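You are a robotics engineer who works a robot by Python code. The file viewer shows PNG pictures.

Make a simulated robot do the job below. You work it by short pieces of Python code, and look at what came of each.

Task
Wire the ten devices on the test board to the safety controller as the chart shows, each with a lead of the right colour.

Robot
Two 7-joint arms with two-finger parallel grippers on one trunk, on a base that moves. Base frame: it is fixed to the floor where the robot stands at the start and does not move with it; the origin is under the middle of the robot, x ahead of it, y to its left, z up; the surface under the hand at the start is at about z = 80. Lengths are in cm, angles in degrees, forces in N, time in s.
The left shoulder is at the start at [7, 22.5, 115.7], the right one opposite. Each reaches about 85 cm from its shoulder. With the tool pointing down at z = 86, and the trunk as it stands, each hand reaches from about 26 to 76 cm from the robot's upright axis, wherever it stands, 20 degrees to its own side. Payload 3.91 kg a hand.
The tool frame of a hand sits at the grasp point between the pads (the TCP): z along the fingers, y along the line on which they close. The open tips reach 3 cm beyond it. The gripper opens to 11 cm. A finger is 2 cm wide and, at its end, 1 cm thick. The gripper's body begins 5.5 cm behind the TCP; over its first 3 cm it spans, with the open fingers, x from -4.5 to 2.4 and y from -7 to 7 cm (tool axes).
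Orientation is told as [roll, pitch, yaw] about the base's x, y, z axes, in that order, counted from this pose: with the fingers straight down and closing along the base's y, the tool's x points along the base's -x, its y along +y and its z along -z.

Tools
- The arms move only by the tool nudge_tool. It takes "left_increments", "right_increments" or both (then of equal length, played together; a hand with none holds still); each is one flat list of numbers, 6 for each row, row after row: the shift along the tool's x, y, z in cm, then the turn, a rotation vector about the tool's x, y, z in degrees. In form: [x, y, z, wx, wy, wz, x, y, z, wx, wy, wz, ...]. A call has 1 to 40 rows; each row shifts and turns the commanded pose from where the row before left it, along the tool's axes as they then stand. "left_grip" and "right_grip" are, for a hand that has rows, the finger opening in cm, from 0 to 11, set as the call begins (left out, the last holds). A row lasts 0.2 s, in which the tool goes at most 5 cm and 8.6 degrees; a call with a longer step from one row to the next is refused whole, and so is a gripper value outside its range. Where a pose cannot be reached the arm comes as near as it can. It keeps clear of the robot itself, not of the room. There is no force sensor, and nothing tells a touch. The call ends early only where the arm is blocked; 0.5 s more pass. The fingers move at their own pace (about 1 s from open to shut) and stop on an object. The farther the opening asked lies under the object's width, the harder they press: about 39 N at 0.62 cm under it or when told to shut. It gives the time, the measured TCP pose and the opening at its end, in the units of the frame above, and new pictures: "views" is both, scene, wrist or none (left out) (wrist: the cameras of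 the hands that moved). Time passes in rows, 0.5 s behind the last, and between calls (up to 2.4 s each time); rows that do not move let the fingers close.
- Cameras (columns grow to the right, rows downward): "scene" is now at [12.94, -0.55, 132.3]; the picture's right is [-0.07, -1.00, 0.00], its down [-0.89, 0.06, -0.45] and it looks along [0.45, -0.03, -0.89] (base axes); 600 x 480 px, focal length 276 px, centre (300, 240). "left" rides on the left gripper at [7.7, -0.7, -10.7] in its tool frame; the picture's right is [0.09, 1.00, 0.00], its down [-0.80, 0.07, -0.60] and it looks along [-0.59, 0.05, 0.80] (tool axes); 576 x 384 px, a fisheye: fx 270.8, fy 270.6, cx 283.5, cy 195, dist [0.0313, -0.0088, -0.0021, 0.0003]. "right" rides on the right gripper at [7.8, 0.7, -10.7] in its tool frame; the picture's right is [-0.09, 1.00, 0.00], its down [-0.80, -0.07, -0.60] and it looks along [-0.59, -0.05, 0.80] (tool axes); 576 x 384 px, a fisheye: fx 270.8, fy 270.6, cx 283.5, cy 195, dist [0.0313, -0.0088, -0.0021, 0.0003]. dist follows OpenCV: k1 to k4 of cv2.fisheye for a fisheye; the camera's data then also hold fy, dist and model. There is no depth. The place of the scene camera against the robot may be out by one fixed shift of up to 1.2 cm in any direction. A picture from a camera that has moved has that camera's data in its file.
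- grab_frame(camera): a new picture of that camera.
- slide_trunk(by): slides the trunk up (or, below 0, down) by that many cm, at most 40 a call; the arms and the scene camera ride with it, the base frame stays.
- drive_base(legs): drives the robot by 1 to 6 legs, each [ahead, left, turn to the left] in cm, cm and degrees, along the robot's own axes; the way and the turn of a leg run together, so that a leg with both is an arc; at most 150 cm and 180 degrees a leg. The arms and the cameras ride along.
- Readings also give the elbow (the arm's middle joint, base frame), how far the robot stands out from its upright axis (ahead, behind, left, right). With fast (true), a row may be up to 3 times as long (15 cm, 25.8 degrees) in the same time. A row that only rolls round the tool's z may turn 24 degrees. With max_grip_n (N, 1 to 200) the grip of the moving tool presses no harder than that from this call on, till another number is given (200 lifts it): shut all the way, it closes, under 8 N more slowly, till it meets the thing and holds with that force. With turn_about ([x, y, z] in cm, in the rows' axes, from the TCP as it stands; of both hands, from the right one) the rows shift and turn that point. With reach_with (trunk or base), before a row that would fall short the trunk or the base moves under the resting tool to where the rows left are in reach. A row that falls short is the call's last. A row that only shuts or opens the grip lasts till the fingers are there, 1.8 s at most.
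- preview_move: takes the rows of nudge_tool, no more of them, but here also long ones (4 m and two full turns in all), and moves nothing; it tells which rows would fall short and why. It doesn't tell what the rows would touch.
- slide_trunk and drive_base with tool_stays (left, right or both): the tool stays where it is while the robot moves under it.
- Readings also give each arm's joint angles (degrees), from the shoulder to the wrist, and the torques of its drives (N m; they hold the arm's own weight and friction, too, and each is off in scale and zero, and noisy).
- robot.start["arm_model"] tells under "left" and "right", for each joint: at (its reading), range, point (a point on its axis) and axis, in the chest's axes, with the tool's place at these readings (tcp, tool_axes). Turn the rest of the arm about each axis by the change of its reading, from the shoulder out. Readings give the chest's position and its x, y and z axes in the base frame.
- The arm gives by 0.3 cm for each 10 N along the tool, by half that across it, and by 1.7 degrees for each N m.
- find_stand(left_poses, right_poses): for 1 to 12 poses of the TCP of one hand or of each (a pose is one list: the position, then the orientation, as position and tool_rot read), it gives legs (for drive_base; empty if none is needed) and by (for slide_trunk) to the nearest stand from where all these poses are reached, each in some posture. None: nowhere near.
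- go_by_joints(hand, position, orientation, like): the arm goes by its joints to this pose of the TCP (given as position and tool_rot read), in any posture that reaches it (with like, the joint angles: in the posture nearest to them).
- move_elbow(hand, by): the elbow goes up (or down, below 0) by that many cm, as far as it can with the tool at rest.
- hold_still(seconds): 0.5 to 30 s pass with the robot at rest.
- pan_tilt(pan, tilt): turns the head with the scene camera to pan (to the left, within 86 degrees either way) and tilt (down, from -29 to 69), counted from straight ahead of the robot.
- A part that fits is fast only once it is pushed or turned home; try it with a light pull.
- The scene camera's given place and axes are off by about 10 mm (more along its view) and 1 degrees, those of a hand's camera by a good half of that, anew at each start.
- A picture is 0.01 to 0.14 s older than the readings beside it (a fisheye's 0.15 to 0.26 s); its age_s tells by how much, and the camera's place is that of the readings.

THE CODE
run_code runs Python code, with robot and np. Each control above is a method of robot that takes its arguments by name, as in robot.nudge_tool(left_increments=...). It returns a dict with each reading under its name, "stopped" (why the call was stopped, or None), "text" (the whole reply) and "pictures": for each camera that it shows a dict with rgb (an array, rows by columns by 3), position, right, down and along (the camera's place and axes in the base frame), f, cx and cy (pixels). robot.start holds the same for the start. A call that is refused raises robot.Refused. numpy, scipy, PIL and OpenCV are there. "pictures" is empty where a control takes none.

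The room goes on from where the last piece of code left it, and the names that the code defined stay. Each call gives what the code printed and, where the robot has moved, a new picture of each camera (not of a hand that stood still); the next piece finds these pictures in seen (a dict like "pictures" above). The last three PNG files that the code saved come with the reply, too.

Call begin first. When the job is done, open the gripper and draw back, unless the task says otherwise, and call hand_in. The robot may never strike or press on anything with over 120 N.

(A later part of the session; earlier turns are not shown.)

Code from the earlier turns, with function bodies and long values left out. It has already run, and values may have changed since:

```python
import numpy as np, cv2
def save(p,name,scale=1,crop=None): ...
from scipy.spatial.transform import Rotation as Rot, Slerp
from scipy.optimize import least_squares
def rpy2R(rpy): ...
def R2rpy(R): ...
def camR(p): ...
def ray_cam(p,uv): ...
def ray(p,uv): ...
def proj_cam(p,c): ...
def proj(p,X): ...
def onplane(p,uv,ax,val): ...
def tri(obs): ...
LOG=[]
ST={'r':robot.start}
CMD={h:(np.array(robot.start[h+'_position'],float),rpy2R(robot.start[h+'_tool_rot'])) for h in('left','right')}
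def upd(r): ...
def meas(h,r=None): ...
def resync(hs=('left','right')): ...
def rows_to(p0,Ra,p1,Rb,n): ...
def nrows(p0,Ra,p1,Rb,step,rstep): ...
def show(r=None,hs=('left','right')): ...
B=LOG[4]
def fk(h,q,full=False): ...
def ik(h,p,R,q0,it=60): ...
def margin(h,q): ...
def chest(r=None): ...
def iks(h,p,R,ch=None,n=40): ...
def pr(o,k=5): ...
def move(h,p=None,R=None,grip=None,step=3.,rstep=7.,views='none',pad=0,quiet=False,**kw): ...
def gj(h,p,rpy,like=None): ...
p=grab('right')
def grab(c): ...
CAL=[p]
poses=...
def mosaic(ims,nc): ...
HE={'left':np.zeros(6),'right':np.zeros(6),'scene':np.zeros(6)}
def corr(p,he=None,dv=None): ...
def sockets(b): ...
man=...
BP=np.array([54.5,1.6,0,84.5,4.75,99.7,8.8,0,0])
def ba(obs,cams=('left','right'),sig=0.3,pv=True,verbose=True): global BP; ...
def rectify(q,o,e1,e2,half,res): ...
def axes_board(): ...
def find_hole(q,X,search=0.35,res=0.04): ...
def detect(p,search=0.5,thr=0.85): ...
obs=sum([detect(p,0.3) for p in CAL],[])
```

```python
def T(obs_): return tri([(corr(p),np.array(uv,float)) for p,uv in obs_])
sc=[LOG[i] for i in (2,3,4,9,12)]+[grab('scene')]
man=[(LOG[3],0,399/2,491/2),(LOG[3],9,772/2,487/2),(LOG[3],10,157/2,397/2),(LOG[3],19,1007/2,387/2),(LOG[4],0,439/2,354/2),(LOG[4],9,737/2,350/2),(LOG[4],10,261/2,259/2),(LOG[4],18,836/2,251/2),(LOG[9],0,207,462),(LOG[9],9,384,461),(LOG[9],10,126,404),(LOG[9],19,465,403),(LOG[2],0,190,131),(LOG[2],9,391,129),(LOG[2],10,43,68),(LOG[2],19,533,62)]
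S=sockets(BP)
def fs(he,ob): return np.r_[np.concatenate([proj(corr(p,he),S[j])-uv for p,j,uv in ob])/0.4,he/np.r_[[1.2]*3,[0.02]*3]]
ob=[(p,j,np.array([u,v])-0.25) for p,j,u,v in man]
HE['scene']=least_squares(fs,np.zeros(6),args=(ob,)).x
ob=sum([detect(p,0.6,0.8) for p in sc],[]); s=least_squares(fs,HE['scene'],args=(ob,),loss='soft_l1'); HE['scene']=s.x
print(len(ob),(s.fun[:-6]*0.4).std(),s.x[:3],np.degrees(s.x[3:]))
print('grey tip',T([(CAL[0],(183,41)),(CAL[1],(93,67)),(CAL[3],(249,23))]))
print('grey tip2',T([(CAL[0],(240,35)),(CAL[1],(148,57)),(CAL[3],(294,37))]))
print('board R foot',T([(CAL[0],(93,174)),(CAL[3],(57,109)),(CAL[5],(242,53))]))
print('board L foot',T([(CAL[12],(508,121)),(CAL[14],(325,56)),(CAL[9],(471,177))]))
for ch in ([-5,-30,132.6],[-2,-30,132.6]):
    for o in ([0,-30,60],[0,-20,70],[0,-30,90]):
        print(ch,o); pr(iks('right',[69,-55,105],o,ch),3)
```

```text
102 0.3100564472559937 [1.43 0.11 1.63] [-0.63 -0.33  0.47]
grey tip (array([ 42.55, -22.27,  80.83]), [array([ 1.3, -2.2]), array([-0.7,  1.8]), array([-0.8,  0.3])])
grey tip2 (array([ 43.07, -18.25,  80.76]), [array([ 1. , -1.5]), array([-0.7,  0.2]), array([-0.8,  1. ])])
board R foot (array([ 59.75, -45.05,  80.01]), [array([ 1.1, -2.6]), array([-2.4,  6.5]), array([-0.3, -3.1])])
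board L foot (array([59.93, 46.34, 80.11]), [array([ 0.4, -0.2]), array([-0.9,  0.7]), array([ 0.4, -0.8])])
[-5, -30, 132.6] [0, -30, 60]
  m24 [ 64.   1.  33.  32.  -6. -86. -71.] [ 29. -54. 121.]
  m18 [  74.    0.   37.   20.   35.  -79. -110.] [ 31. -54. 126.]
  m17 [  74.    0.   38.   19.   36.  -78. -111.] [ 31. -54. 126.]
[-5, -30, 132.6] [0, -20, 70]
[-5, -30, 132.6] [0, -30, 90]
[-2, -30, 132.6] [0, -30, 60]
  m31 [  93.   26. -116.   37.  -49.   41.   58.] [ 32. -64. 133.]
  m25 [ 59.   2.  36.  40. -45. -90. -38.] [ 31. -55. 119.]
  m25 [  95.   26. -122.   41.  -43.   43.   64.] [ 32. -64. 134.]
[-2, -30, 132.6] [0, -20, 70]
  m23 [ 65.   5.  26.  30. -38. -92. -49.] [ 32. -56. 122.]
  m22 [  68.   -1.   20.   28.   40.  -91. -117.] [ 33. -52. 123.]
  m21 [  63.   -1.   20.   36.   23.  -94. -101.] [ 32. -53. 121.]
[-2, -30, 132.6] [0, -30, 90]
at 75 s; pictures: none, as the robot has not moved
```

```python
move('left',[30,28,105],[0,-30,0]); move('right',[32,-30,108],[0,-30,0],grip=3)
r=upd(robot.drive_base(legs=[[0,-29,0],[12,0,0]])); resync(); show(); print(r['robot x, y, heading'])
def preview(h,wps):
    p0,Ra=CMD[h]; rows=[]
    for p,o in wps:
        p=np.array(p,float); Rb=rpy2R(o) if np.ndim(o)==1 else o; rows+=rows_to(p0,Ra,p,Rb,1); p0,Ra=p,Rb
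    r=robot.preview_move(**{h+'_increments':[float(x) for x in rows]}); print(r['text']); return r
preview('right',[([55,-60,108],[0,-30,30]),([68,-57,106],[0,-30,55])]);
```

```text
left [41.72, -0.98, 104.96] [0.1, -29.9, 0.2] w 11.0 q [65.9, 79.1, -73.3, 130.9, -66.2, -30.4, 133.8]
right [43.9, -58.8, 108.0] [-0.1, -30.1, 0.1] w 2.97 q [77.0, 80.0, -78.3, 127.6, -68.5, -24.1, 132.1]
[-2.51, -29.13, 0.4]
every row is in reach
at 82 s; pictures: scene, right, left
```

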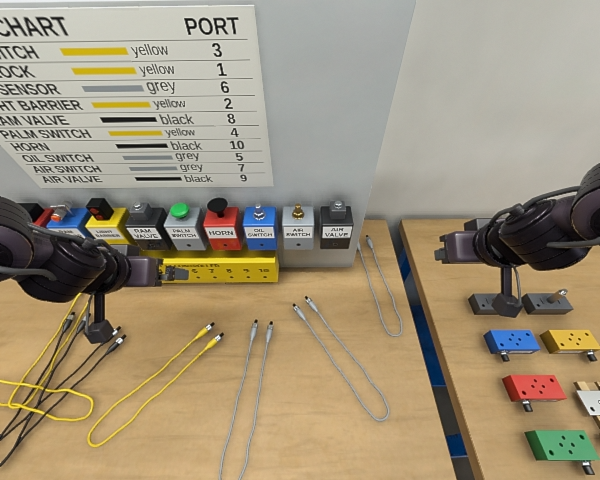

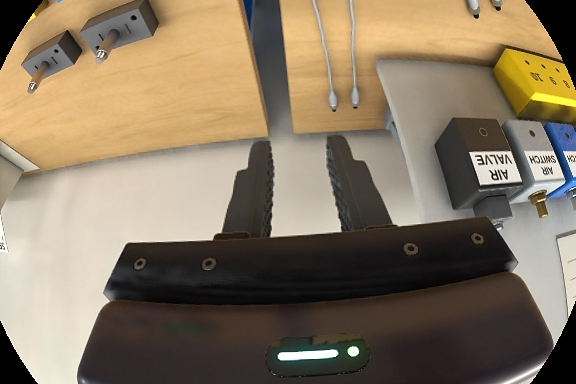

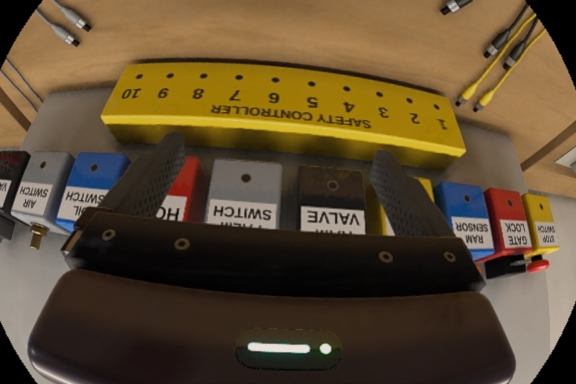

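```python
pa=grab('right')
move('right',[55,-61,108],[0,-30,30]); pb=grab('right')
move('right',[68,-58,106],[0,-30,55],pad=1); show(); pc=grab('right'); save(pc,'a.png',2)
```

```text
left [41.65, -0.98, 104.91] [0.1, -30.0, 0.2] w 11.0 q [65.2, 79.3, -72.7, 131.2, -66.1, -30.6, 133.7]
right [68.09, -58.16, 105.96] [0.0, -30.1, 55.1] w 2.97 q [87.9, 31.8, -92.9, 35.3, -65.8, 25.2, 43.5]
at 86 s; pictures: scene, right, a.png
```

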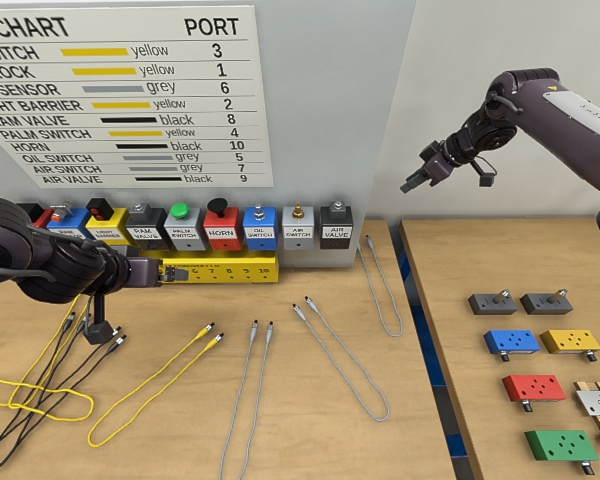

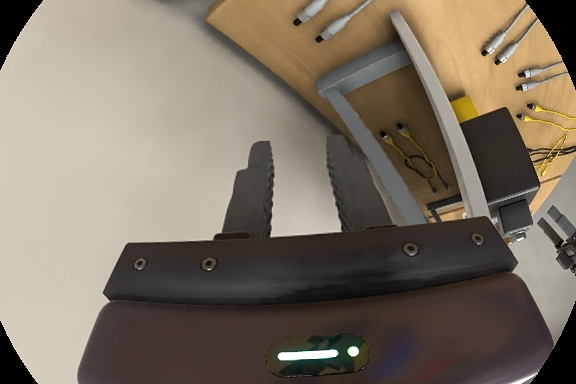

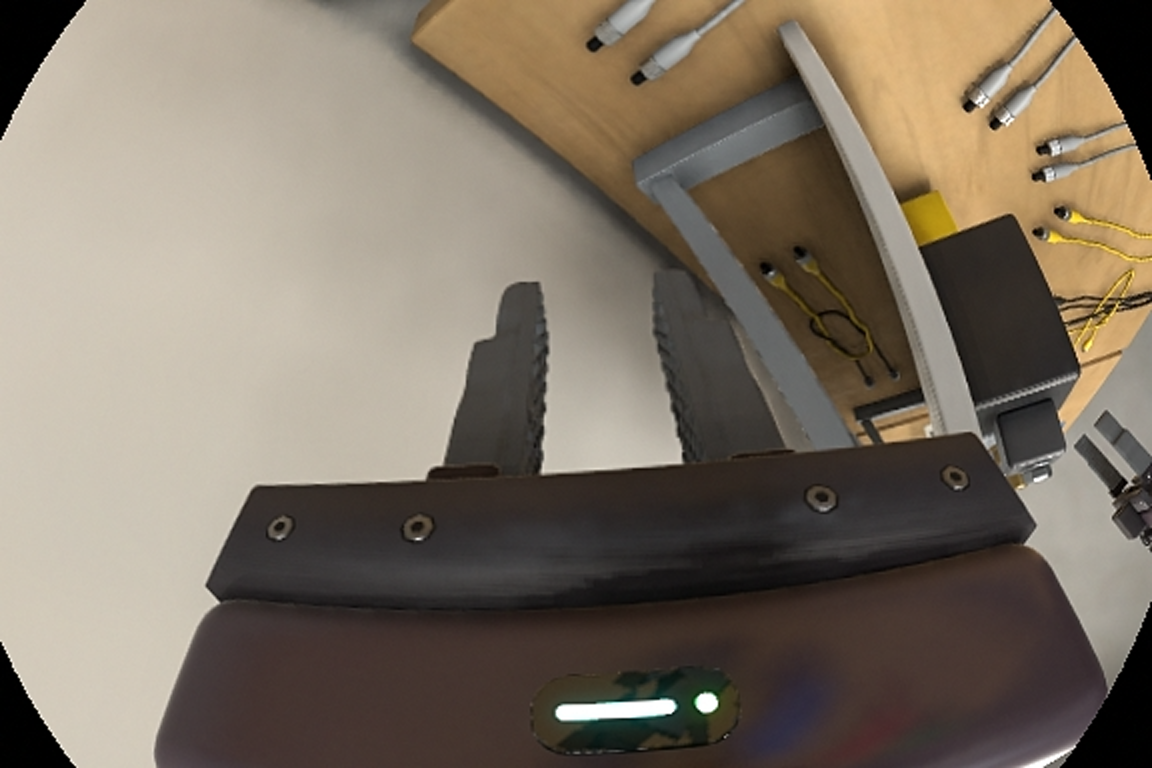

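```python
V=[pc]
move('right',[68,-57,97],[0,-38,55],pad=1); V.append(grab('right'))
move('right',[67,-57,118],[0,-30,55],pad=1); V.append(grab('right')); show()
save(V[0],'a.png',4,(290,0,520,240)); save(V[1],'b.png',4,(290,0,520,240)); save(V[2],'c.png',4,(290,0,520,240))
```

```text
left [41.65, -1.02, 105.04] [0.0, -29.9, 0.2] w 11.0 q [64.8, 79.2, -72.9, 130.9, -65.5, -30.9, 133.3]
right [67.11, -56.78, 117.81] [-0.1, -30.1, 55.1] w 2.97 q [100.3, 34.4, -93.0, 42.7, -75.7, 24.7, 48.6]
at 90 s; pictures: scene, right, a.png, b.png, c.png
```

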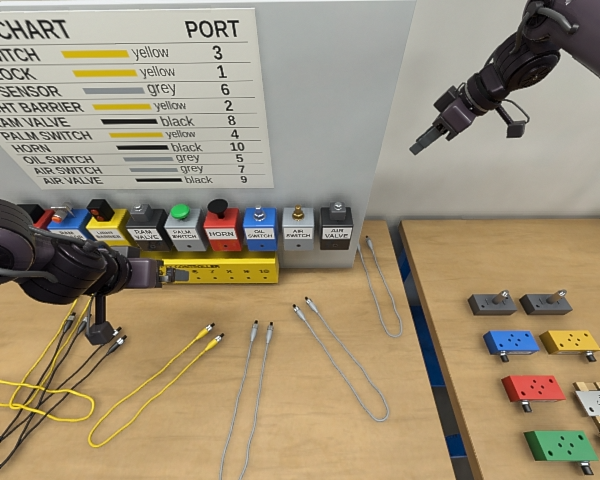

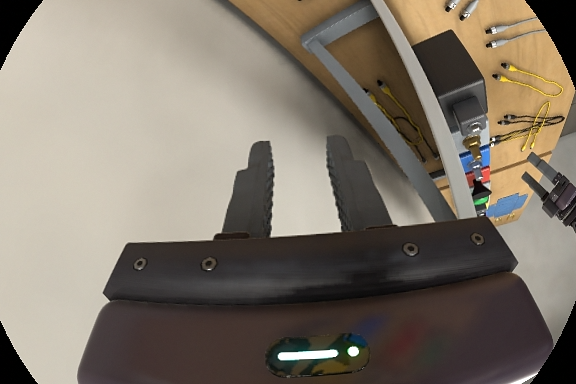

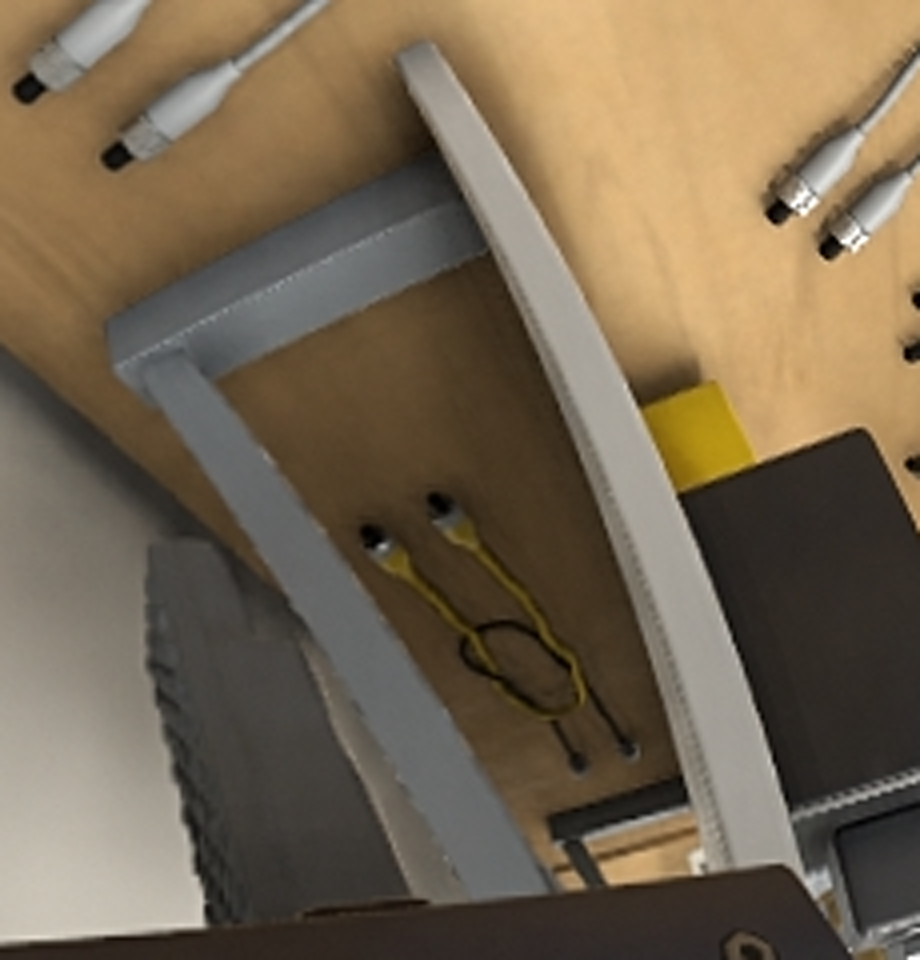

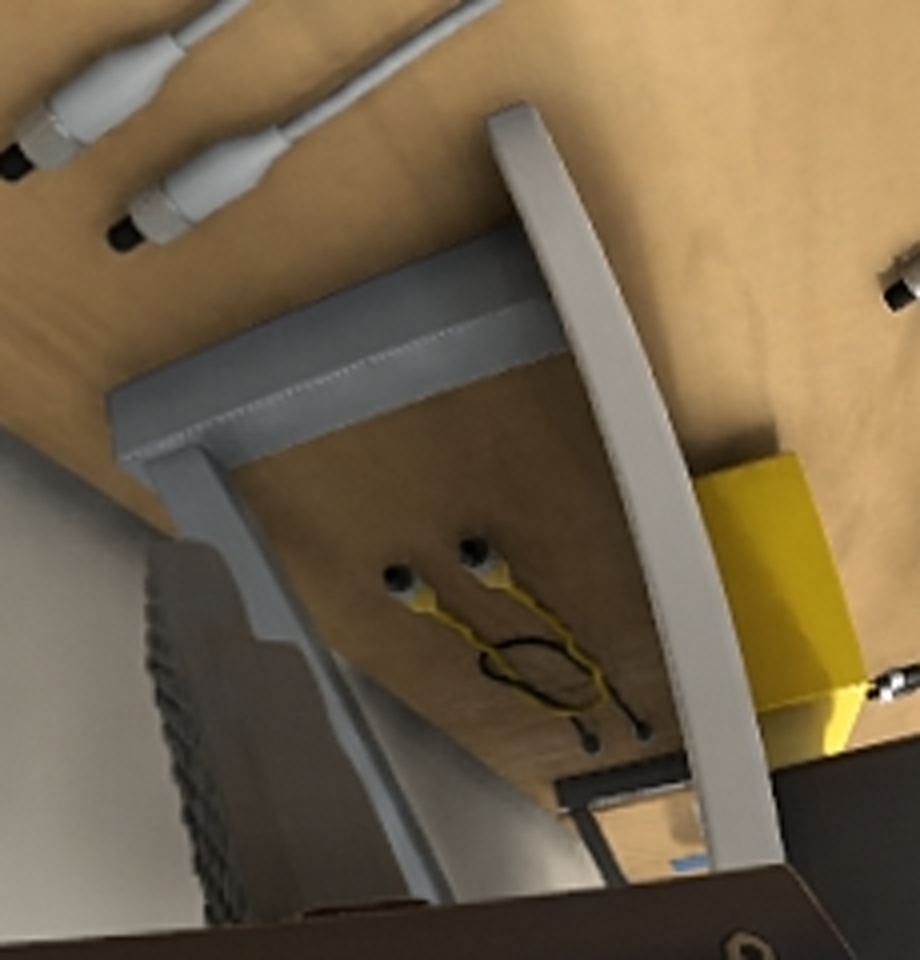

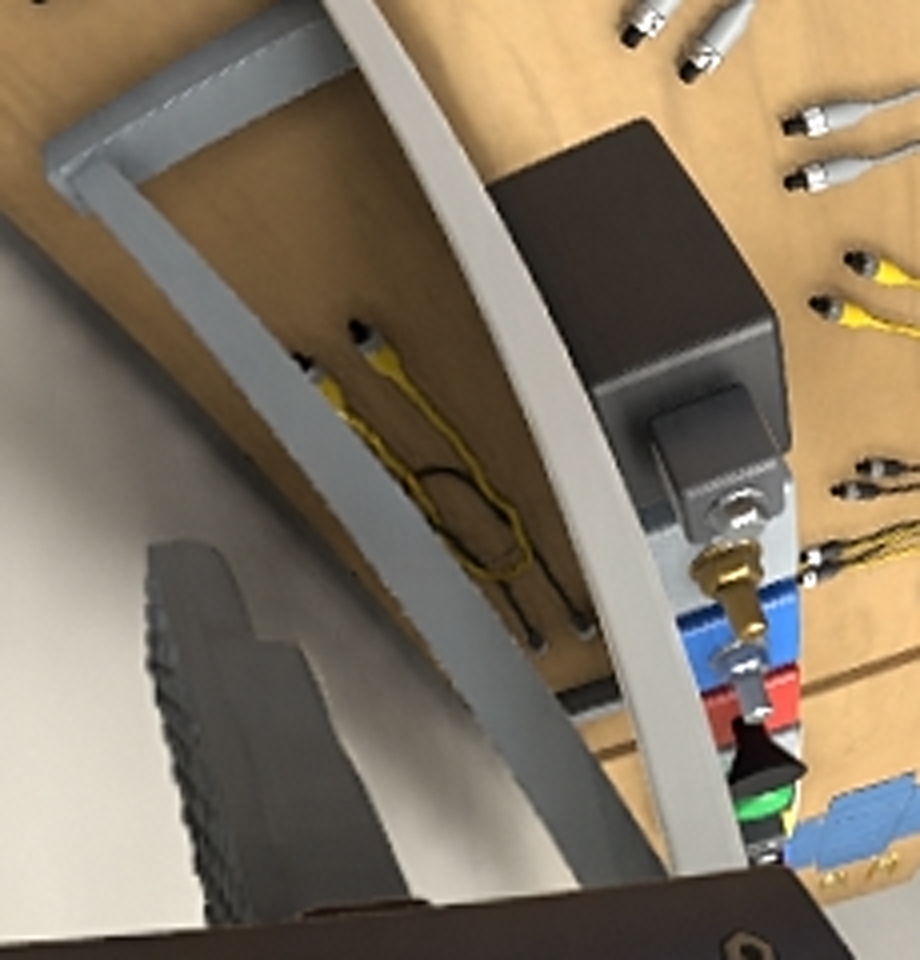

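```python
def c4(u,v,x0=290,y0=0,s=4): return np.array([x0+(u+0.5)/s-0.5,y0+(v+0.5)/s-0.5])
def TT(nm,*uvs):
    X,e=T([(V[i],c4(*uv)) for i,uv in enumerate(uvs) if uv is not None]); print(nm,X,np.round(e,1).tolist())
TT('y tip near board',(437,502),(473,550),(357,329))
TT('y tip far',(370,535),(398,578),(300,360))
TT('y loop',(560,715),(580,711),(510,578))
TT('b loop',(495,622),(525,641),(435,468))
TT('b plug1',(628,748),(643,732),(585,628))
TT('b plug2',(578,764),(590,744),(537,643))
TT('foot end bottom outer',(107,320),(108,396),(45,148))
TT('foot end top outer',(114,367),(117,461),(50,182))
TT('board back corner',(396,56),(487,120))
TT('board front corner',(432,42),(528,102))
TT('foot inner top @brace',(215,380),(228,470),(137,192))
TT('brace base',(181,350),(200,446),(103,160))
TT('far foot',(551,817),(556,783))
TT('grey tip a',(22,93),(5,167)); TT('grey tip b',(108,160),(116,240))
for i,pts in enumerate([[(0,345),(170,500)],[(0,428),(150,522),(420,712),(550,808)],[(0,212),(200,415),(430,672)]]):
    print('table far edge',[onplane(corr(V[i]),c4(*u),2,80) for u in pts])
print('brace edge',[onplane(corr(V[2]),c4(*u),1,-39.5) for u in [(103,160),(300,375),(500,620),(660,870)]])
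print([onplane(corr(V[2]),c4(*u),1,-39.5) for u in [(78,190),(300,470),(500,745),(580,885)]])
print(V[0]['position'])
```

```text
y tip near board [ 68.84 -20.89  80.78] [[-0.3, 0.2], [0.1, -0.0], [0.2, -0.1]]
y tip far [ 72.62 -20.79  81.02] [[-0.0, -0.2], [0.1, 0.1], [-0.0, 0.1]]
y loop [68.97 11.74 80.92] [[-0.0, -0.0], [0.1, 0.0], [-0.0, 0.0]]
b loop [69.69 -5.11 80.31] [[0.4, 0.2], [-0.3, -0.1], [-0.1, -0.1]]
b plug1 [65.28 26.61 80.12] [[-0.2, 0.3], [0.5, -0.2], [-0.3, -0.0]]
b plug2 [69.92 26.11 80.25] [[-0.2, 0.1], [0.5, -0.1], [-0.3, 0.1]]
foot end bottom outer [ 75.63 -40.57  80.15] [[-0.5, 0.8], [1.0, -0.5], [-0.4, -0.3]]
foot end top outer [ 75.76 -40.37  82.53] [[-0.3, 0.9], [0.9, -0.6], [-0.3, -0.4]]
board back corner [ 61.14 -45.1   80.1 ] [[-0.6, 0.2], [0.7, -0.2]]
board front corner [ 59.88 -44.57  79.52] [[-0.9, 0.4], [1.2, -0.4]]
foot inner top @brace [ 73.08 -37.5   82.66] [[-0.9, 0.6], [1.8, -0.5], [-0.5, -0.2]]
brace base [ 73.03 -40.12  83.05] [[-0.3, 0.4], [0.1, -0.2], [0.2, -0.2]]
far foot [75.06 38.44 80.53] [[-0.6, 0.1], [0.6, -0.0]]
grey tip a [ 71.5  -51.46  80.97] [[-0.8, -0.0], [1.1, 0.0]]
grey tip b [ 70.9  -47.65  81.09] [[-0.6, 0.0], [0.8, -0.0]]
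table far edge [array([ 79.57, -42.18,  80.  ]), array([ 79.83, -28.65,  80.  ])]
table far edge [array([ 79.75, -41.29,  80.  ]), array([ 79.57, -31.58,  80.  ]), array([79.33,  5.22, 80.  ]), array([78.58, 54.46, 80.  ])]
table far edge [array([ 79.64, -38.74,  80.  ]), array([ 79.98, -19.16,  80.  ]), array([80.1 , 25.13, 80.  ])]
brace edge [array([ 73.36, -39.5 ,  82.12]), array([ 67.84, -39.5 ,  99.  ]), array([ 64.1 , -39.5 , 109.85]), array([ 61.74, -39.5 , 117.46])]
[array([ 74.86, -39.5 ,  83.15]), array([ 68.68, -39.5 , 102.61]), array([ 64.96, -39.5 , 113.23]), array([ 63.76, -39.5 , 117.3 ])]
[ 60.76 -67.5  111.28]
at 90 s; pictures: none, as the robot has not moved
```

```python
upd(robot.pan_tilt(pan=10,tilt=-5)); w1=grab('scene'); save(w1,'a.png',2)
upd(robot.pan_tilt(pan=-35,tilt=35)); w2=grab('scene'); save(w2,'b.png',2)
save(LOG[9],'c.png',3,(90,100,510,260))
print(ST['r']['text'])
```

```text
time_s: 92.9
left_position: [41.61, -1.0, 105.07]
left_tool_rot: [0.0, -29.9, 0.2]
left_width: 11.0
left_joint angles: [64.9, 79.3, -72.9, 131.0, -65.5, -30.9, 133.3]
left_joint torques: [12.67, 5.13, 6.23, 2.03, 0.34, -0.42, -0.01]
left_elbow: [11.44, 22.99, 130.36]
right_position: [67.08, -56.78, 117.83]
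right_tool_rot: [-0.1, -30.1, 55.1]
right_width: 2.97
right_joint angles: [100.2, 34.4, -92.9, 42.8, -75.6, 24.7, 48.6]
right_joint torques: [21.58, -1.63, 6.01, -0.9, 0.94, 0.29, -0.06]
right_elbow: [30.05, -66.59, 137.33]
trunk travel left (down, up): [-82.0, 12.0]
robot x, y, heading: [-2.52, -29.13, 0.4]
stands out: [73.8, 26.5, 58.6, 44.1]
chest position: [-2.06, -29.11, 132.89]
chest axes: [[1.0, 0.0033, -0.0043], [-0.0033, 1.0, -0.0002], [0.0043, 0.0002, 1.0]]
head pan, tilt: [-35.0, 34.9]
at 93 s; pictures: scene, a.png, b.png, c.png
```

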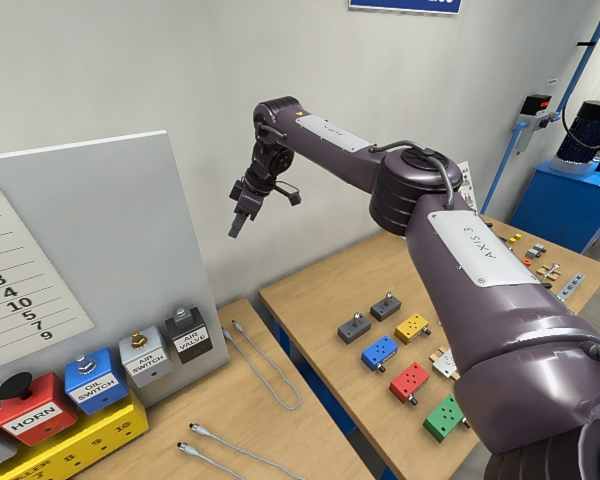

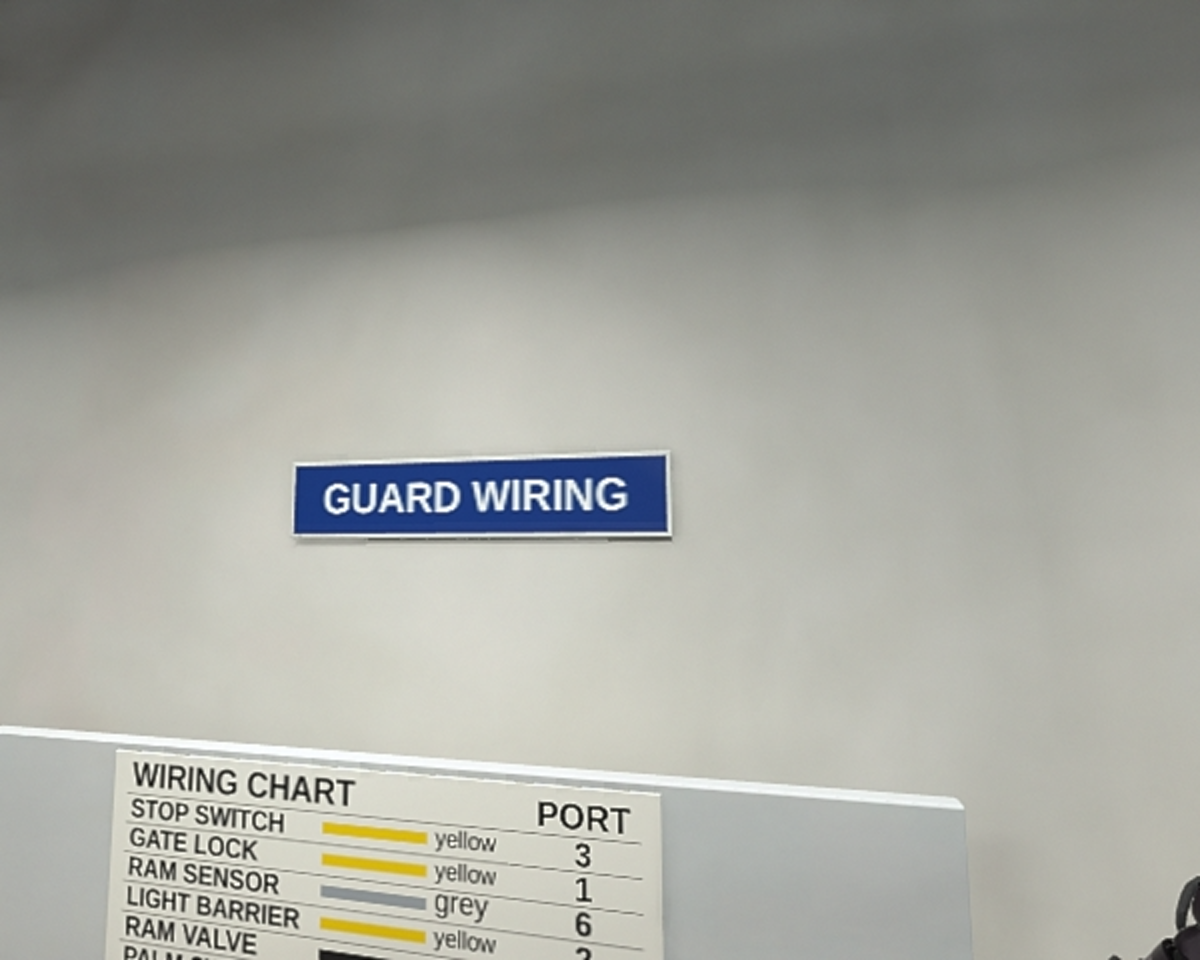

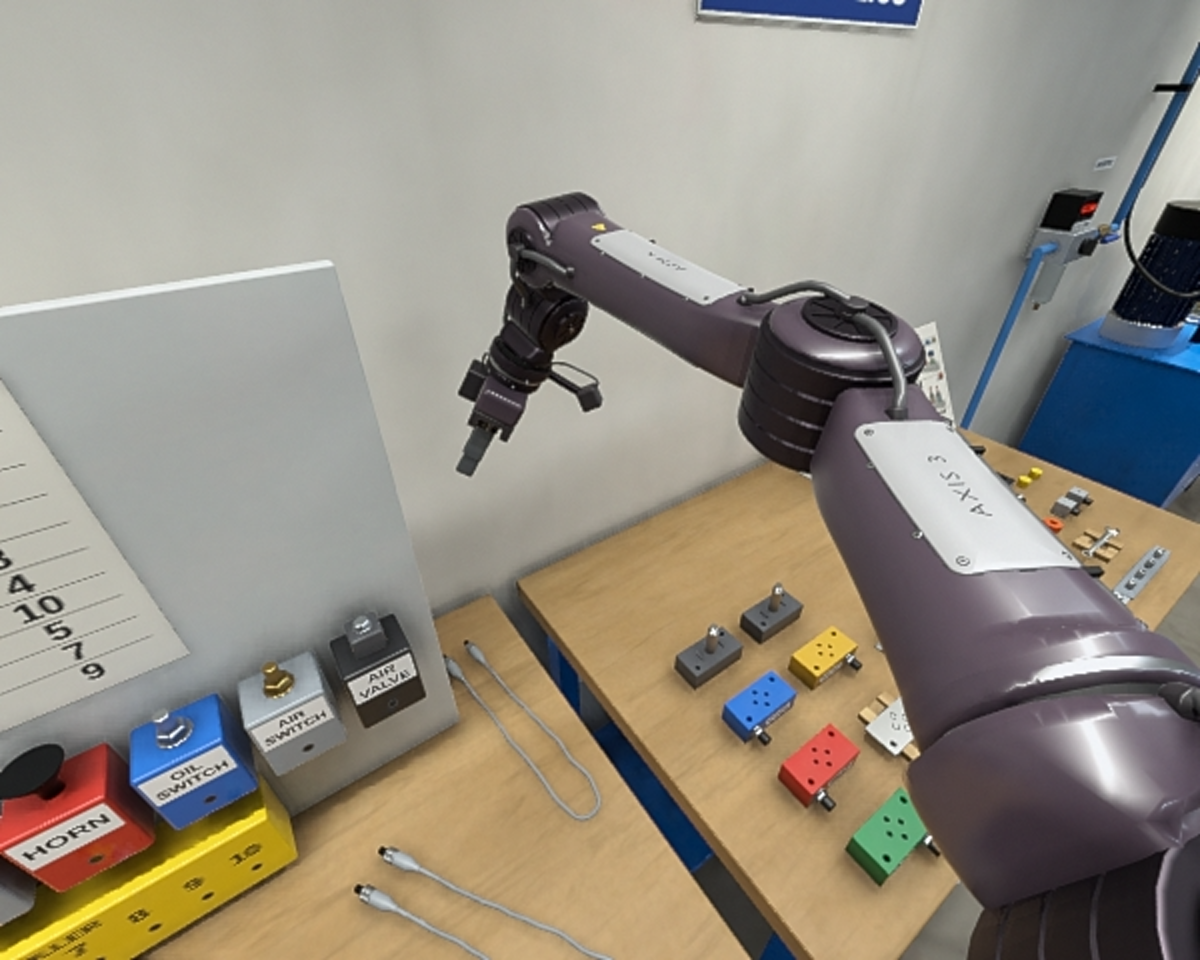

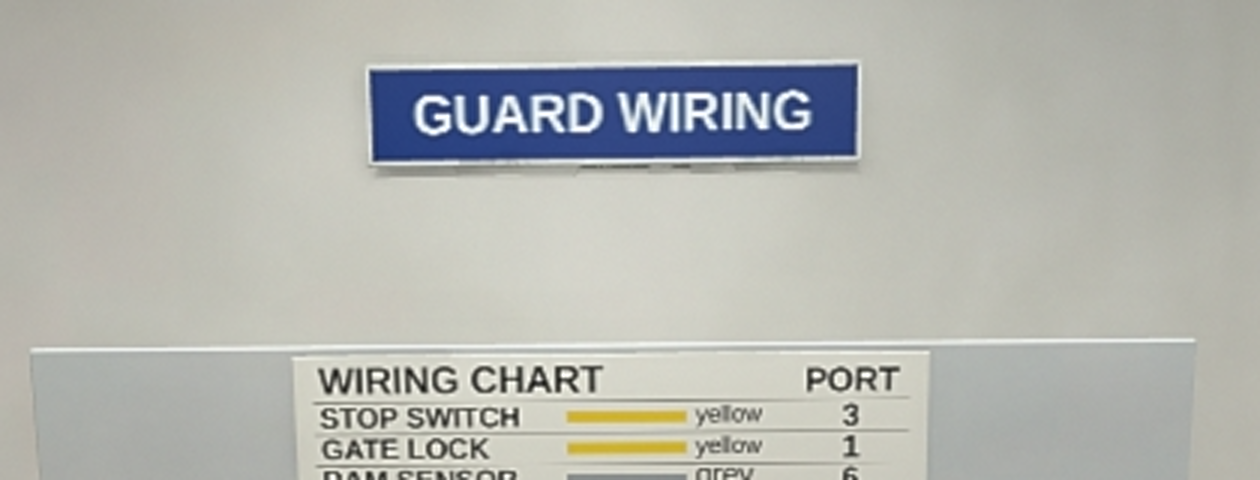

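```python
for a,b in [((295,464),(370,69)),((668,454),(856,64)),((669,534),(856,157)),((295,534),(373,161))]:
    print(T([(w1,c4(*a,0,0,2)),(LOG[9],c4(*b,90,100,3))]))
print('board top R',T([(w1,c4(965,808,0,0,2)),(LOG[9],c4(1195,344,90,100,3))]))
q=corr(w2); im=cv2.resize(w2['rgb'],None,fx=5,fy=5,interpolation=cv2.INTER_CUBIC)
c,C=chest(); pt,Rt,pts,axs=fk('right',ST['r']['right_joint angles'],True)
for X,rad in list(zip(pts[3:],[5.5,4.5,4.5,4]))+[(pt,1),((pts[3]+pts[4])/2,4)]:
    X=C@X+c; uv=proj(q,X); dz=(X-q['position'])@q['along']; print(X,uv,dz)
    cv2.circle(im,tuple(int(5*x+2) for x in uv),int(5*rad*q['f']/dz),(0,255,0),1)
    cv2.circle(im,tuple(int(5*x+2) for x in uv),3,(255,0,0),-1)
save(im[400:1300,1050:2450],'a.png')
```

```text
(array([ 80.54,  25.01, 169.86]), [array([0.3, 0.6]), array([-0.3, -0.6])])
(array([ 81.81, -24.  , 170.05]), [array([-0.1, -0.1]), array([0. , 0.1])])
(array([ 80.95, -23.98, 160.66]), [array([-0.2, -0.3]), array([0.1, 0.2])])
(array([ 80.89,  25.1 , 160.77]), [array([-0., -0.]), array([0., 0.])])
board top R (array([ 60.65, -45.7 , 141.85]), [array([0.2, 0.1]), array([-0.1, -0. ])])
[ 30.18 -66.8  137.35] [413.51 194.56] 34.733737455763325
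[ 58.37 -64.54 141.48] [279.59 120.3 ] 50.14609066624527
[ 61.26 -64.57 134.56] [273.98 153.89] 56.13804845952868
[ 62.87 -62.31 129.81] [262.4  176.07] 58.95148824651966
[ 66.82 -56.77 118.14] [238.16 222.48] 65.85812819341194
[ 44.27 -65.67 139.41] [334.39 150.69] 42.43991406100429
at 93 s; pictures: a.png
```

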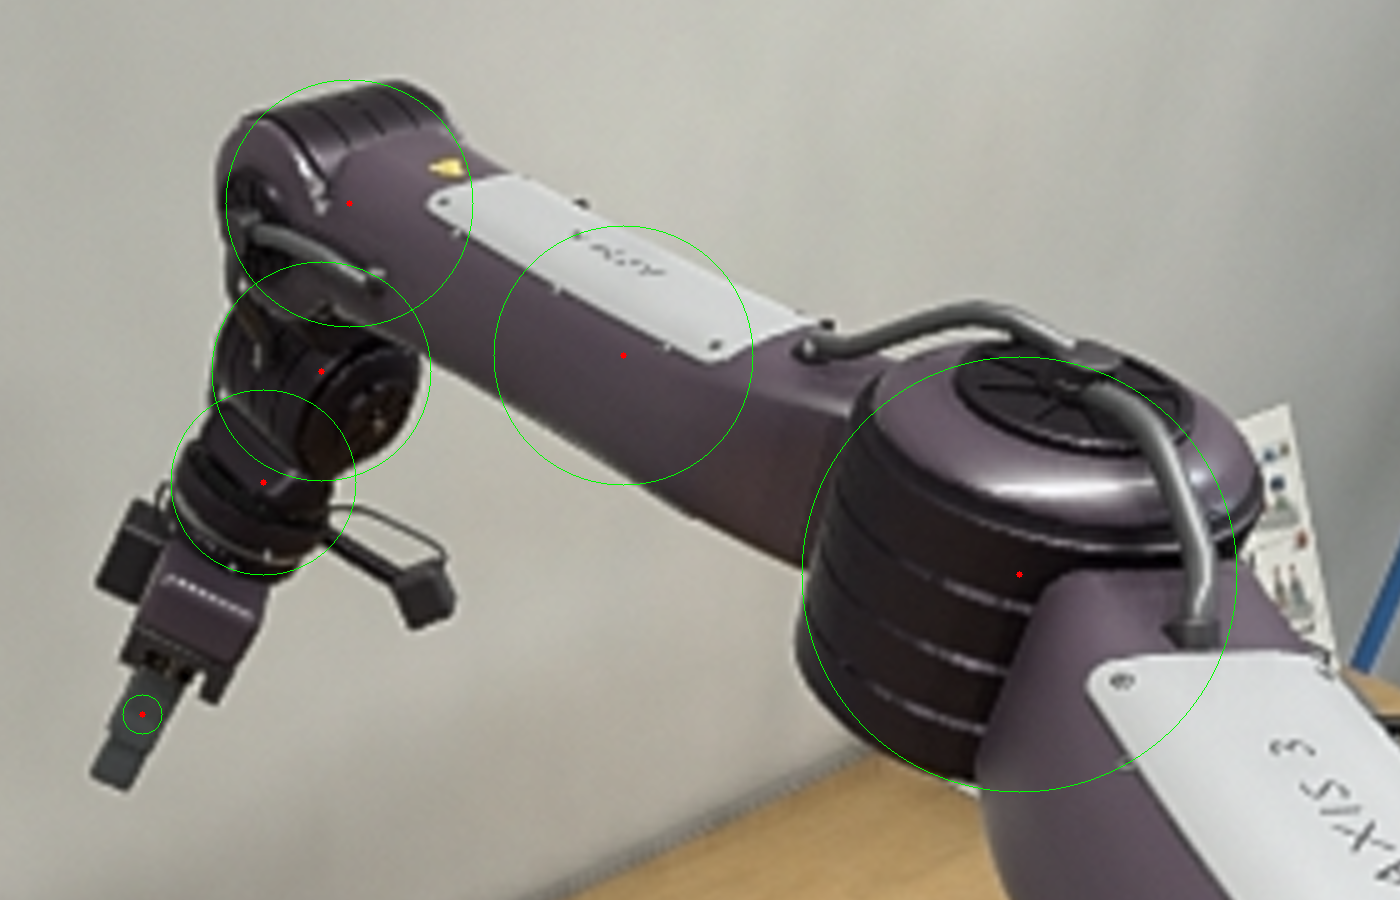

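```python
qB=corr(B)
for uv in [(347,778),(270,778),(847,775),(930,775),(325,700),(870,700)]: print(onplane(qB,c4(*uv,0,0,2),2,1))
print('front edge',[onplane(qB,c4(*uv,0,0,2),2,80) for uv in [(100,685),(600,680),(1150,676)]])
print('base front',[onplane(qB,c4(*uv,0,0,2),0,-24.3+26.5) for uv in [(600,857)]])
move('right',[55,-61,115],[0,-30,30]); move('right',[48,-58,112],[0,-10,30])
for o in ([0,60,0],[0,80,-20],[0,-40,130],[0,-50,150],[-70,30,0],[60,60,0]):
    print(o); pr(iks('right',[45,-55,112],o),2)
```

```text
[16.84 54.17  1.  ]
[16.94 70.79  1.  ]
[ 16.76 -52.98   1.  ]
[ 16.65 -70.64   1.  ]
[33.24 64.    1.  ]
[ 32.31 -62.73   1.  ]
front edge [array([ 9.66, 46.87, 80.  ]), array([ 9.77, -0.95, 80.  ]), array([  9.75, -53.16,  80.  ])]
base front [array([ 2.2 , -0.16,  4.41])]
[0, 60, 0]
[0, 80, -20]
[0, -40, 130]
  m6 [ 119.   39. -141.   78.  -72.   68.  -11.] [ 26. -70. 143.]
  m4 [-56. 143.  31.  82. -58.  71.  -1.] [ 26. -69. 145.]
[0, -50, 150]
  m0 [ 102.   37. -147.   62.   72.  115.  103.] [ 29. -69. 136.]
  m0 [ 102.   37. -147.   62.   72.  115.  103.] [ 29. -69. 136.]
[-70, 30, 0]
[60, 60, 0]
  m15 [  87.   56. -125.   68.   52.  100. -102.] [ 23. -75. 131.]
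  m15 [  87.   56. -125.   68.   53.  100. -102.] [ 23. -75. 131.]
at 97 s; pictures: scene, right
```

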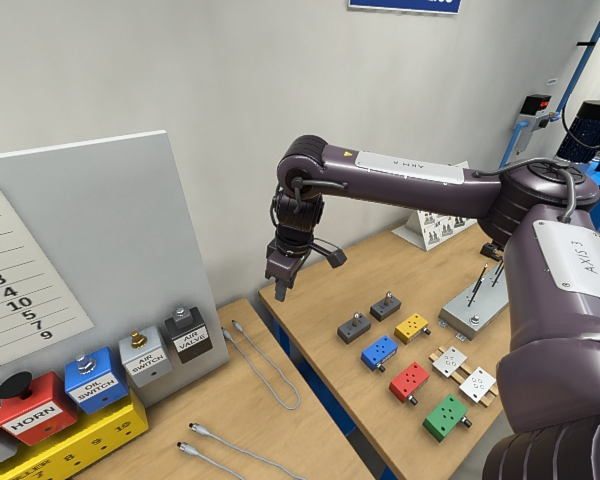

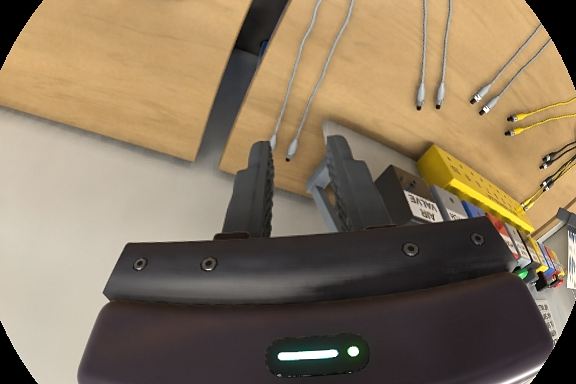

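```python
preview('right',[([42,-55,108],[0,-15,70]),([34,-52,105],[0,-25,110])]);
```

```text
every row is in reach
at 97 s; pictures: scene
```

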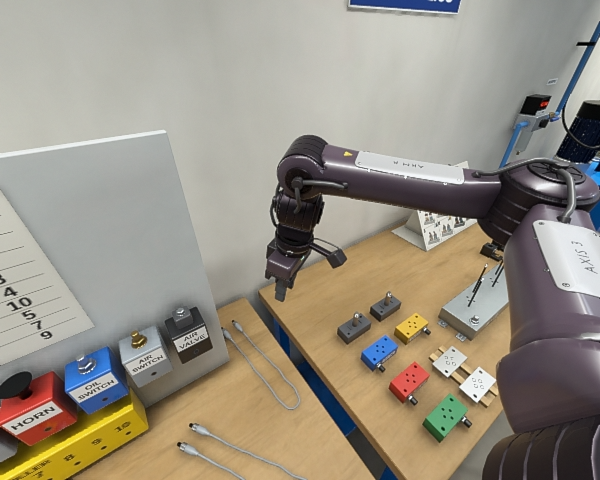

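```python
for o in ([0,-25,110],[0,-35,120],[0,-35,95]): print(o); pr(iks('right',[34,-52,105],o),3)
show()
```

```text
[0, -25, 110]
  m21 [-40. 121.  22. 123. -44.  29.  36.] [ 16. -77. 144.]
  m21 [-40. 121.  21. 123. -43.  29.  36.] [ 16. -77. 144.]
  m20 [ 116.   71. -126.  121.  -64.   23.   30.] [ 15. -79. 136.]
[0, -35, 120]
  m21 [-45. 124.  21. 115. -41.  42.  24.] [ 18. -76. 144.]
  m21 [-43. 126.  18. 116. -37.  43.  26.] [ 19. -75. 145.]
  m16 [ 105.   69. -117.  112.  -68.   34.   14.] [ 17. -79. 135.]
[0, -35, 95]
  m21 [-42. 103.  25. 123. -48.  27.  40.] [ 11. -81. 137.]
  m21 [ 74.  83. -84. 121. -63.  23.  36.] [ 10. -81. 131.]
  m21 [-31. 112.   9. 123. -36.  30.  44.] [ 12. -79. 142.]
left [41.61, -1.01, 105.07] [0.1, -29.9, 0.2] w 11.0 q [64.9, 79.1, -72.9, 130.8, -65.6, -30.8, 133.3]
right [48.19, -57.95, 111.98] [-0.2, -10.3, 30.3] w 2.97 q [104.4, 61.3, -98.2, 102.0, -82.6, 5.5, 101.0]
at 97 s; pictures: none, as the robot has not moved
```

```python
move('right',[42,-55,108],[0,-15,70]); move('right',[34,-52,105],[0,-32,110]); k1=grab('right'); save(k1,'a.png',2); show()
move('right',[26,-58,103],[0,-36,110]); k2=grab('right'); save(k2,'b.png',2); show()
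```

```text
left [41.61, -1.03, 105.07] [0.1, -29.9, 0.2] w 11.0 q [64.7, 79.0, -73.1, 130.6, -65.2, -31.1, 133.0]
right [33.81, -52.03, 105.05] [-0.2, -32.0, 110.0] w 2.97 q [102.2, 75.6, -112.9, 117.9, -65.9, 26.8, 24.3]
left [41.62, -1.06, 105.08] [0.1, -29.9, 0.2] w 11.0 q [64.7, 78.9, -73.1, 130.4, -65.2, -31.0, 132.9]
right [26.24, -58.09, 103.03] [0.1, -35.9, 110.0] w 2.97 q [99.2, 94.2, -113.9, 122.1, -72.8, 27.2, 8.2]
at 102 s; pictures: scene, right, a.png, b.png
```

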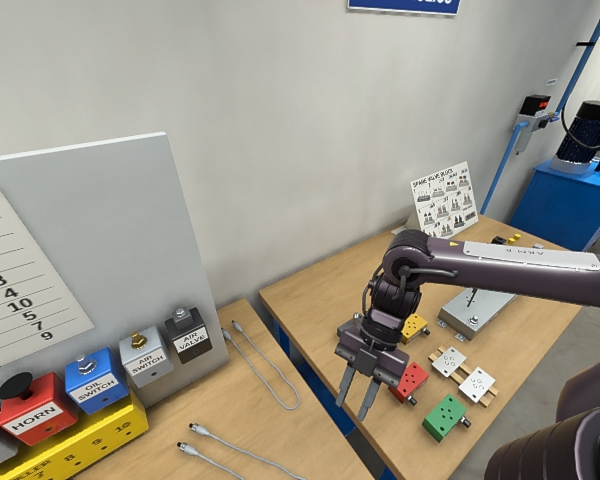

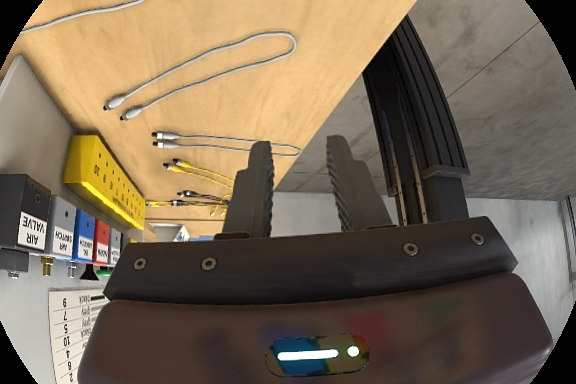

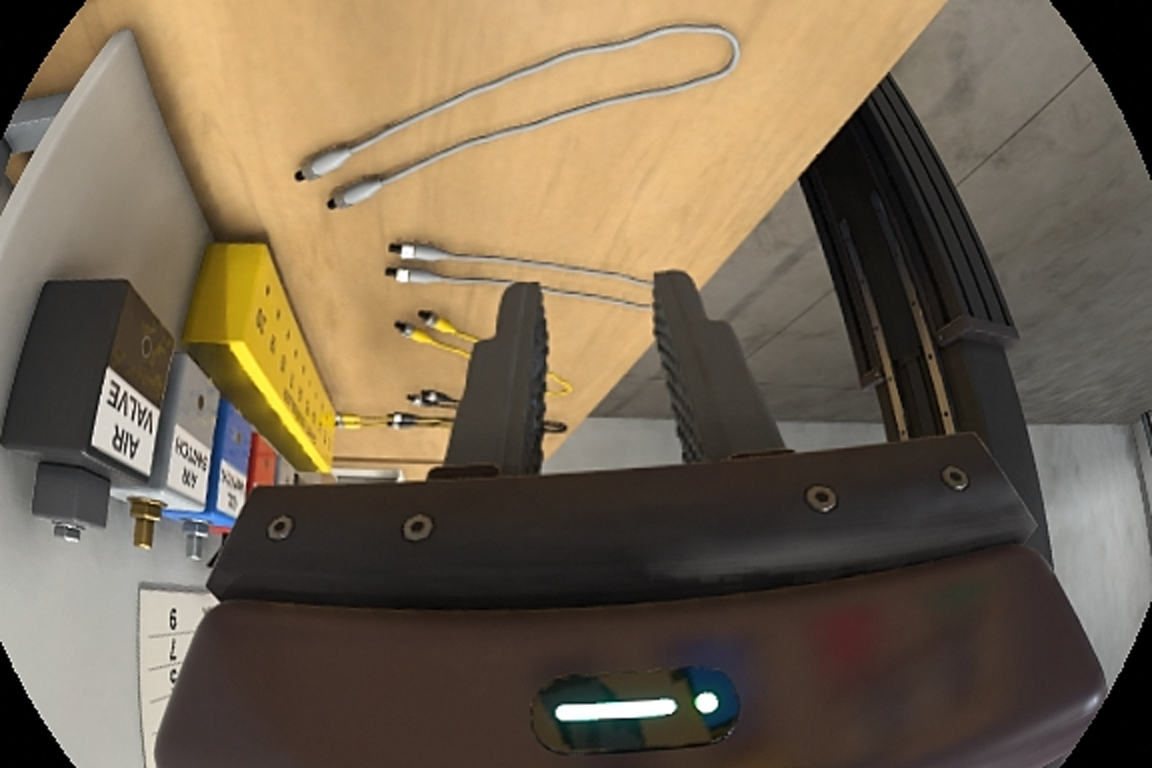

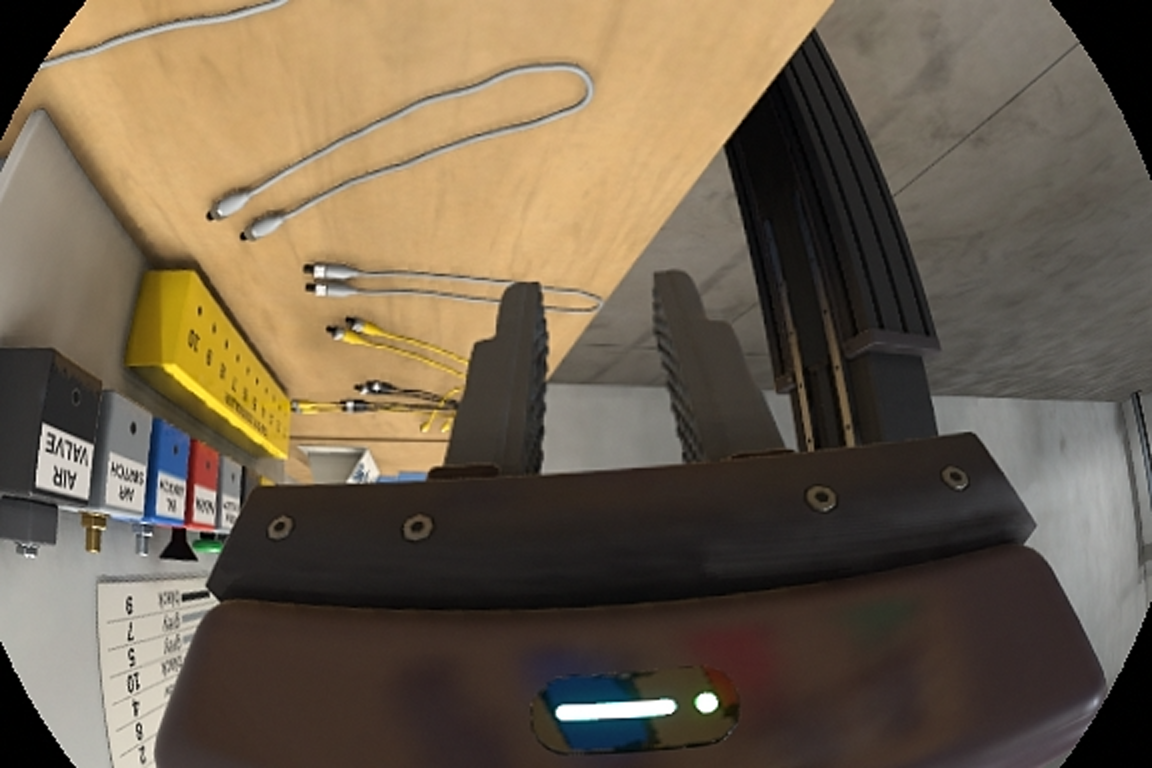

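```python
for a,b in [((966,318),(870,330)),((1015,328),(938,339)),((936,335),(843,347)),((862,378),(776,385)),((1020,338),(941,347))]:
    print(T([(k1,c4(*a,0,0,2)),(k2,c4(*b,0,0,2))]))
print(ST['r']['robot x, y, heading'])
```

```text
(array([ -6.41, -38.56,  91.43]), [array([-0.1, -0.1]), array([0.1, 0.1])])
(array([-17.5 , -38.14,  90.95]), [array([0.4, 0.8]), array([-0.4, -0.9])])
(array([ -6.52, -34.67,  91.43]), [array([0.2, 0.5]), array([-0.2, -0.5])])
(array([ -6.03, -24.17,  91.77]), [array([0.4, 0.8]), array([-0.4, -0.9])])
(array([-17.52, -38.28,  92.01]), [array([0.1, 0.2]), array([-0.1, -0.2])])
[-2.52, -29.13, 0.4]
at 102 s; pictures: none, as the robot has not moved
```

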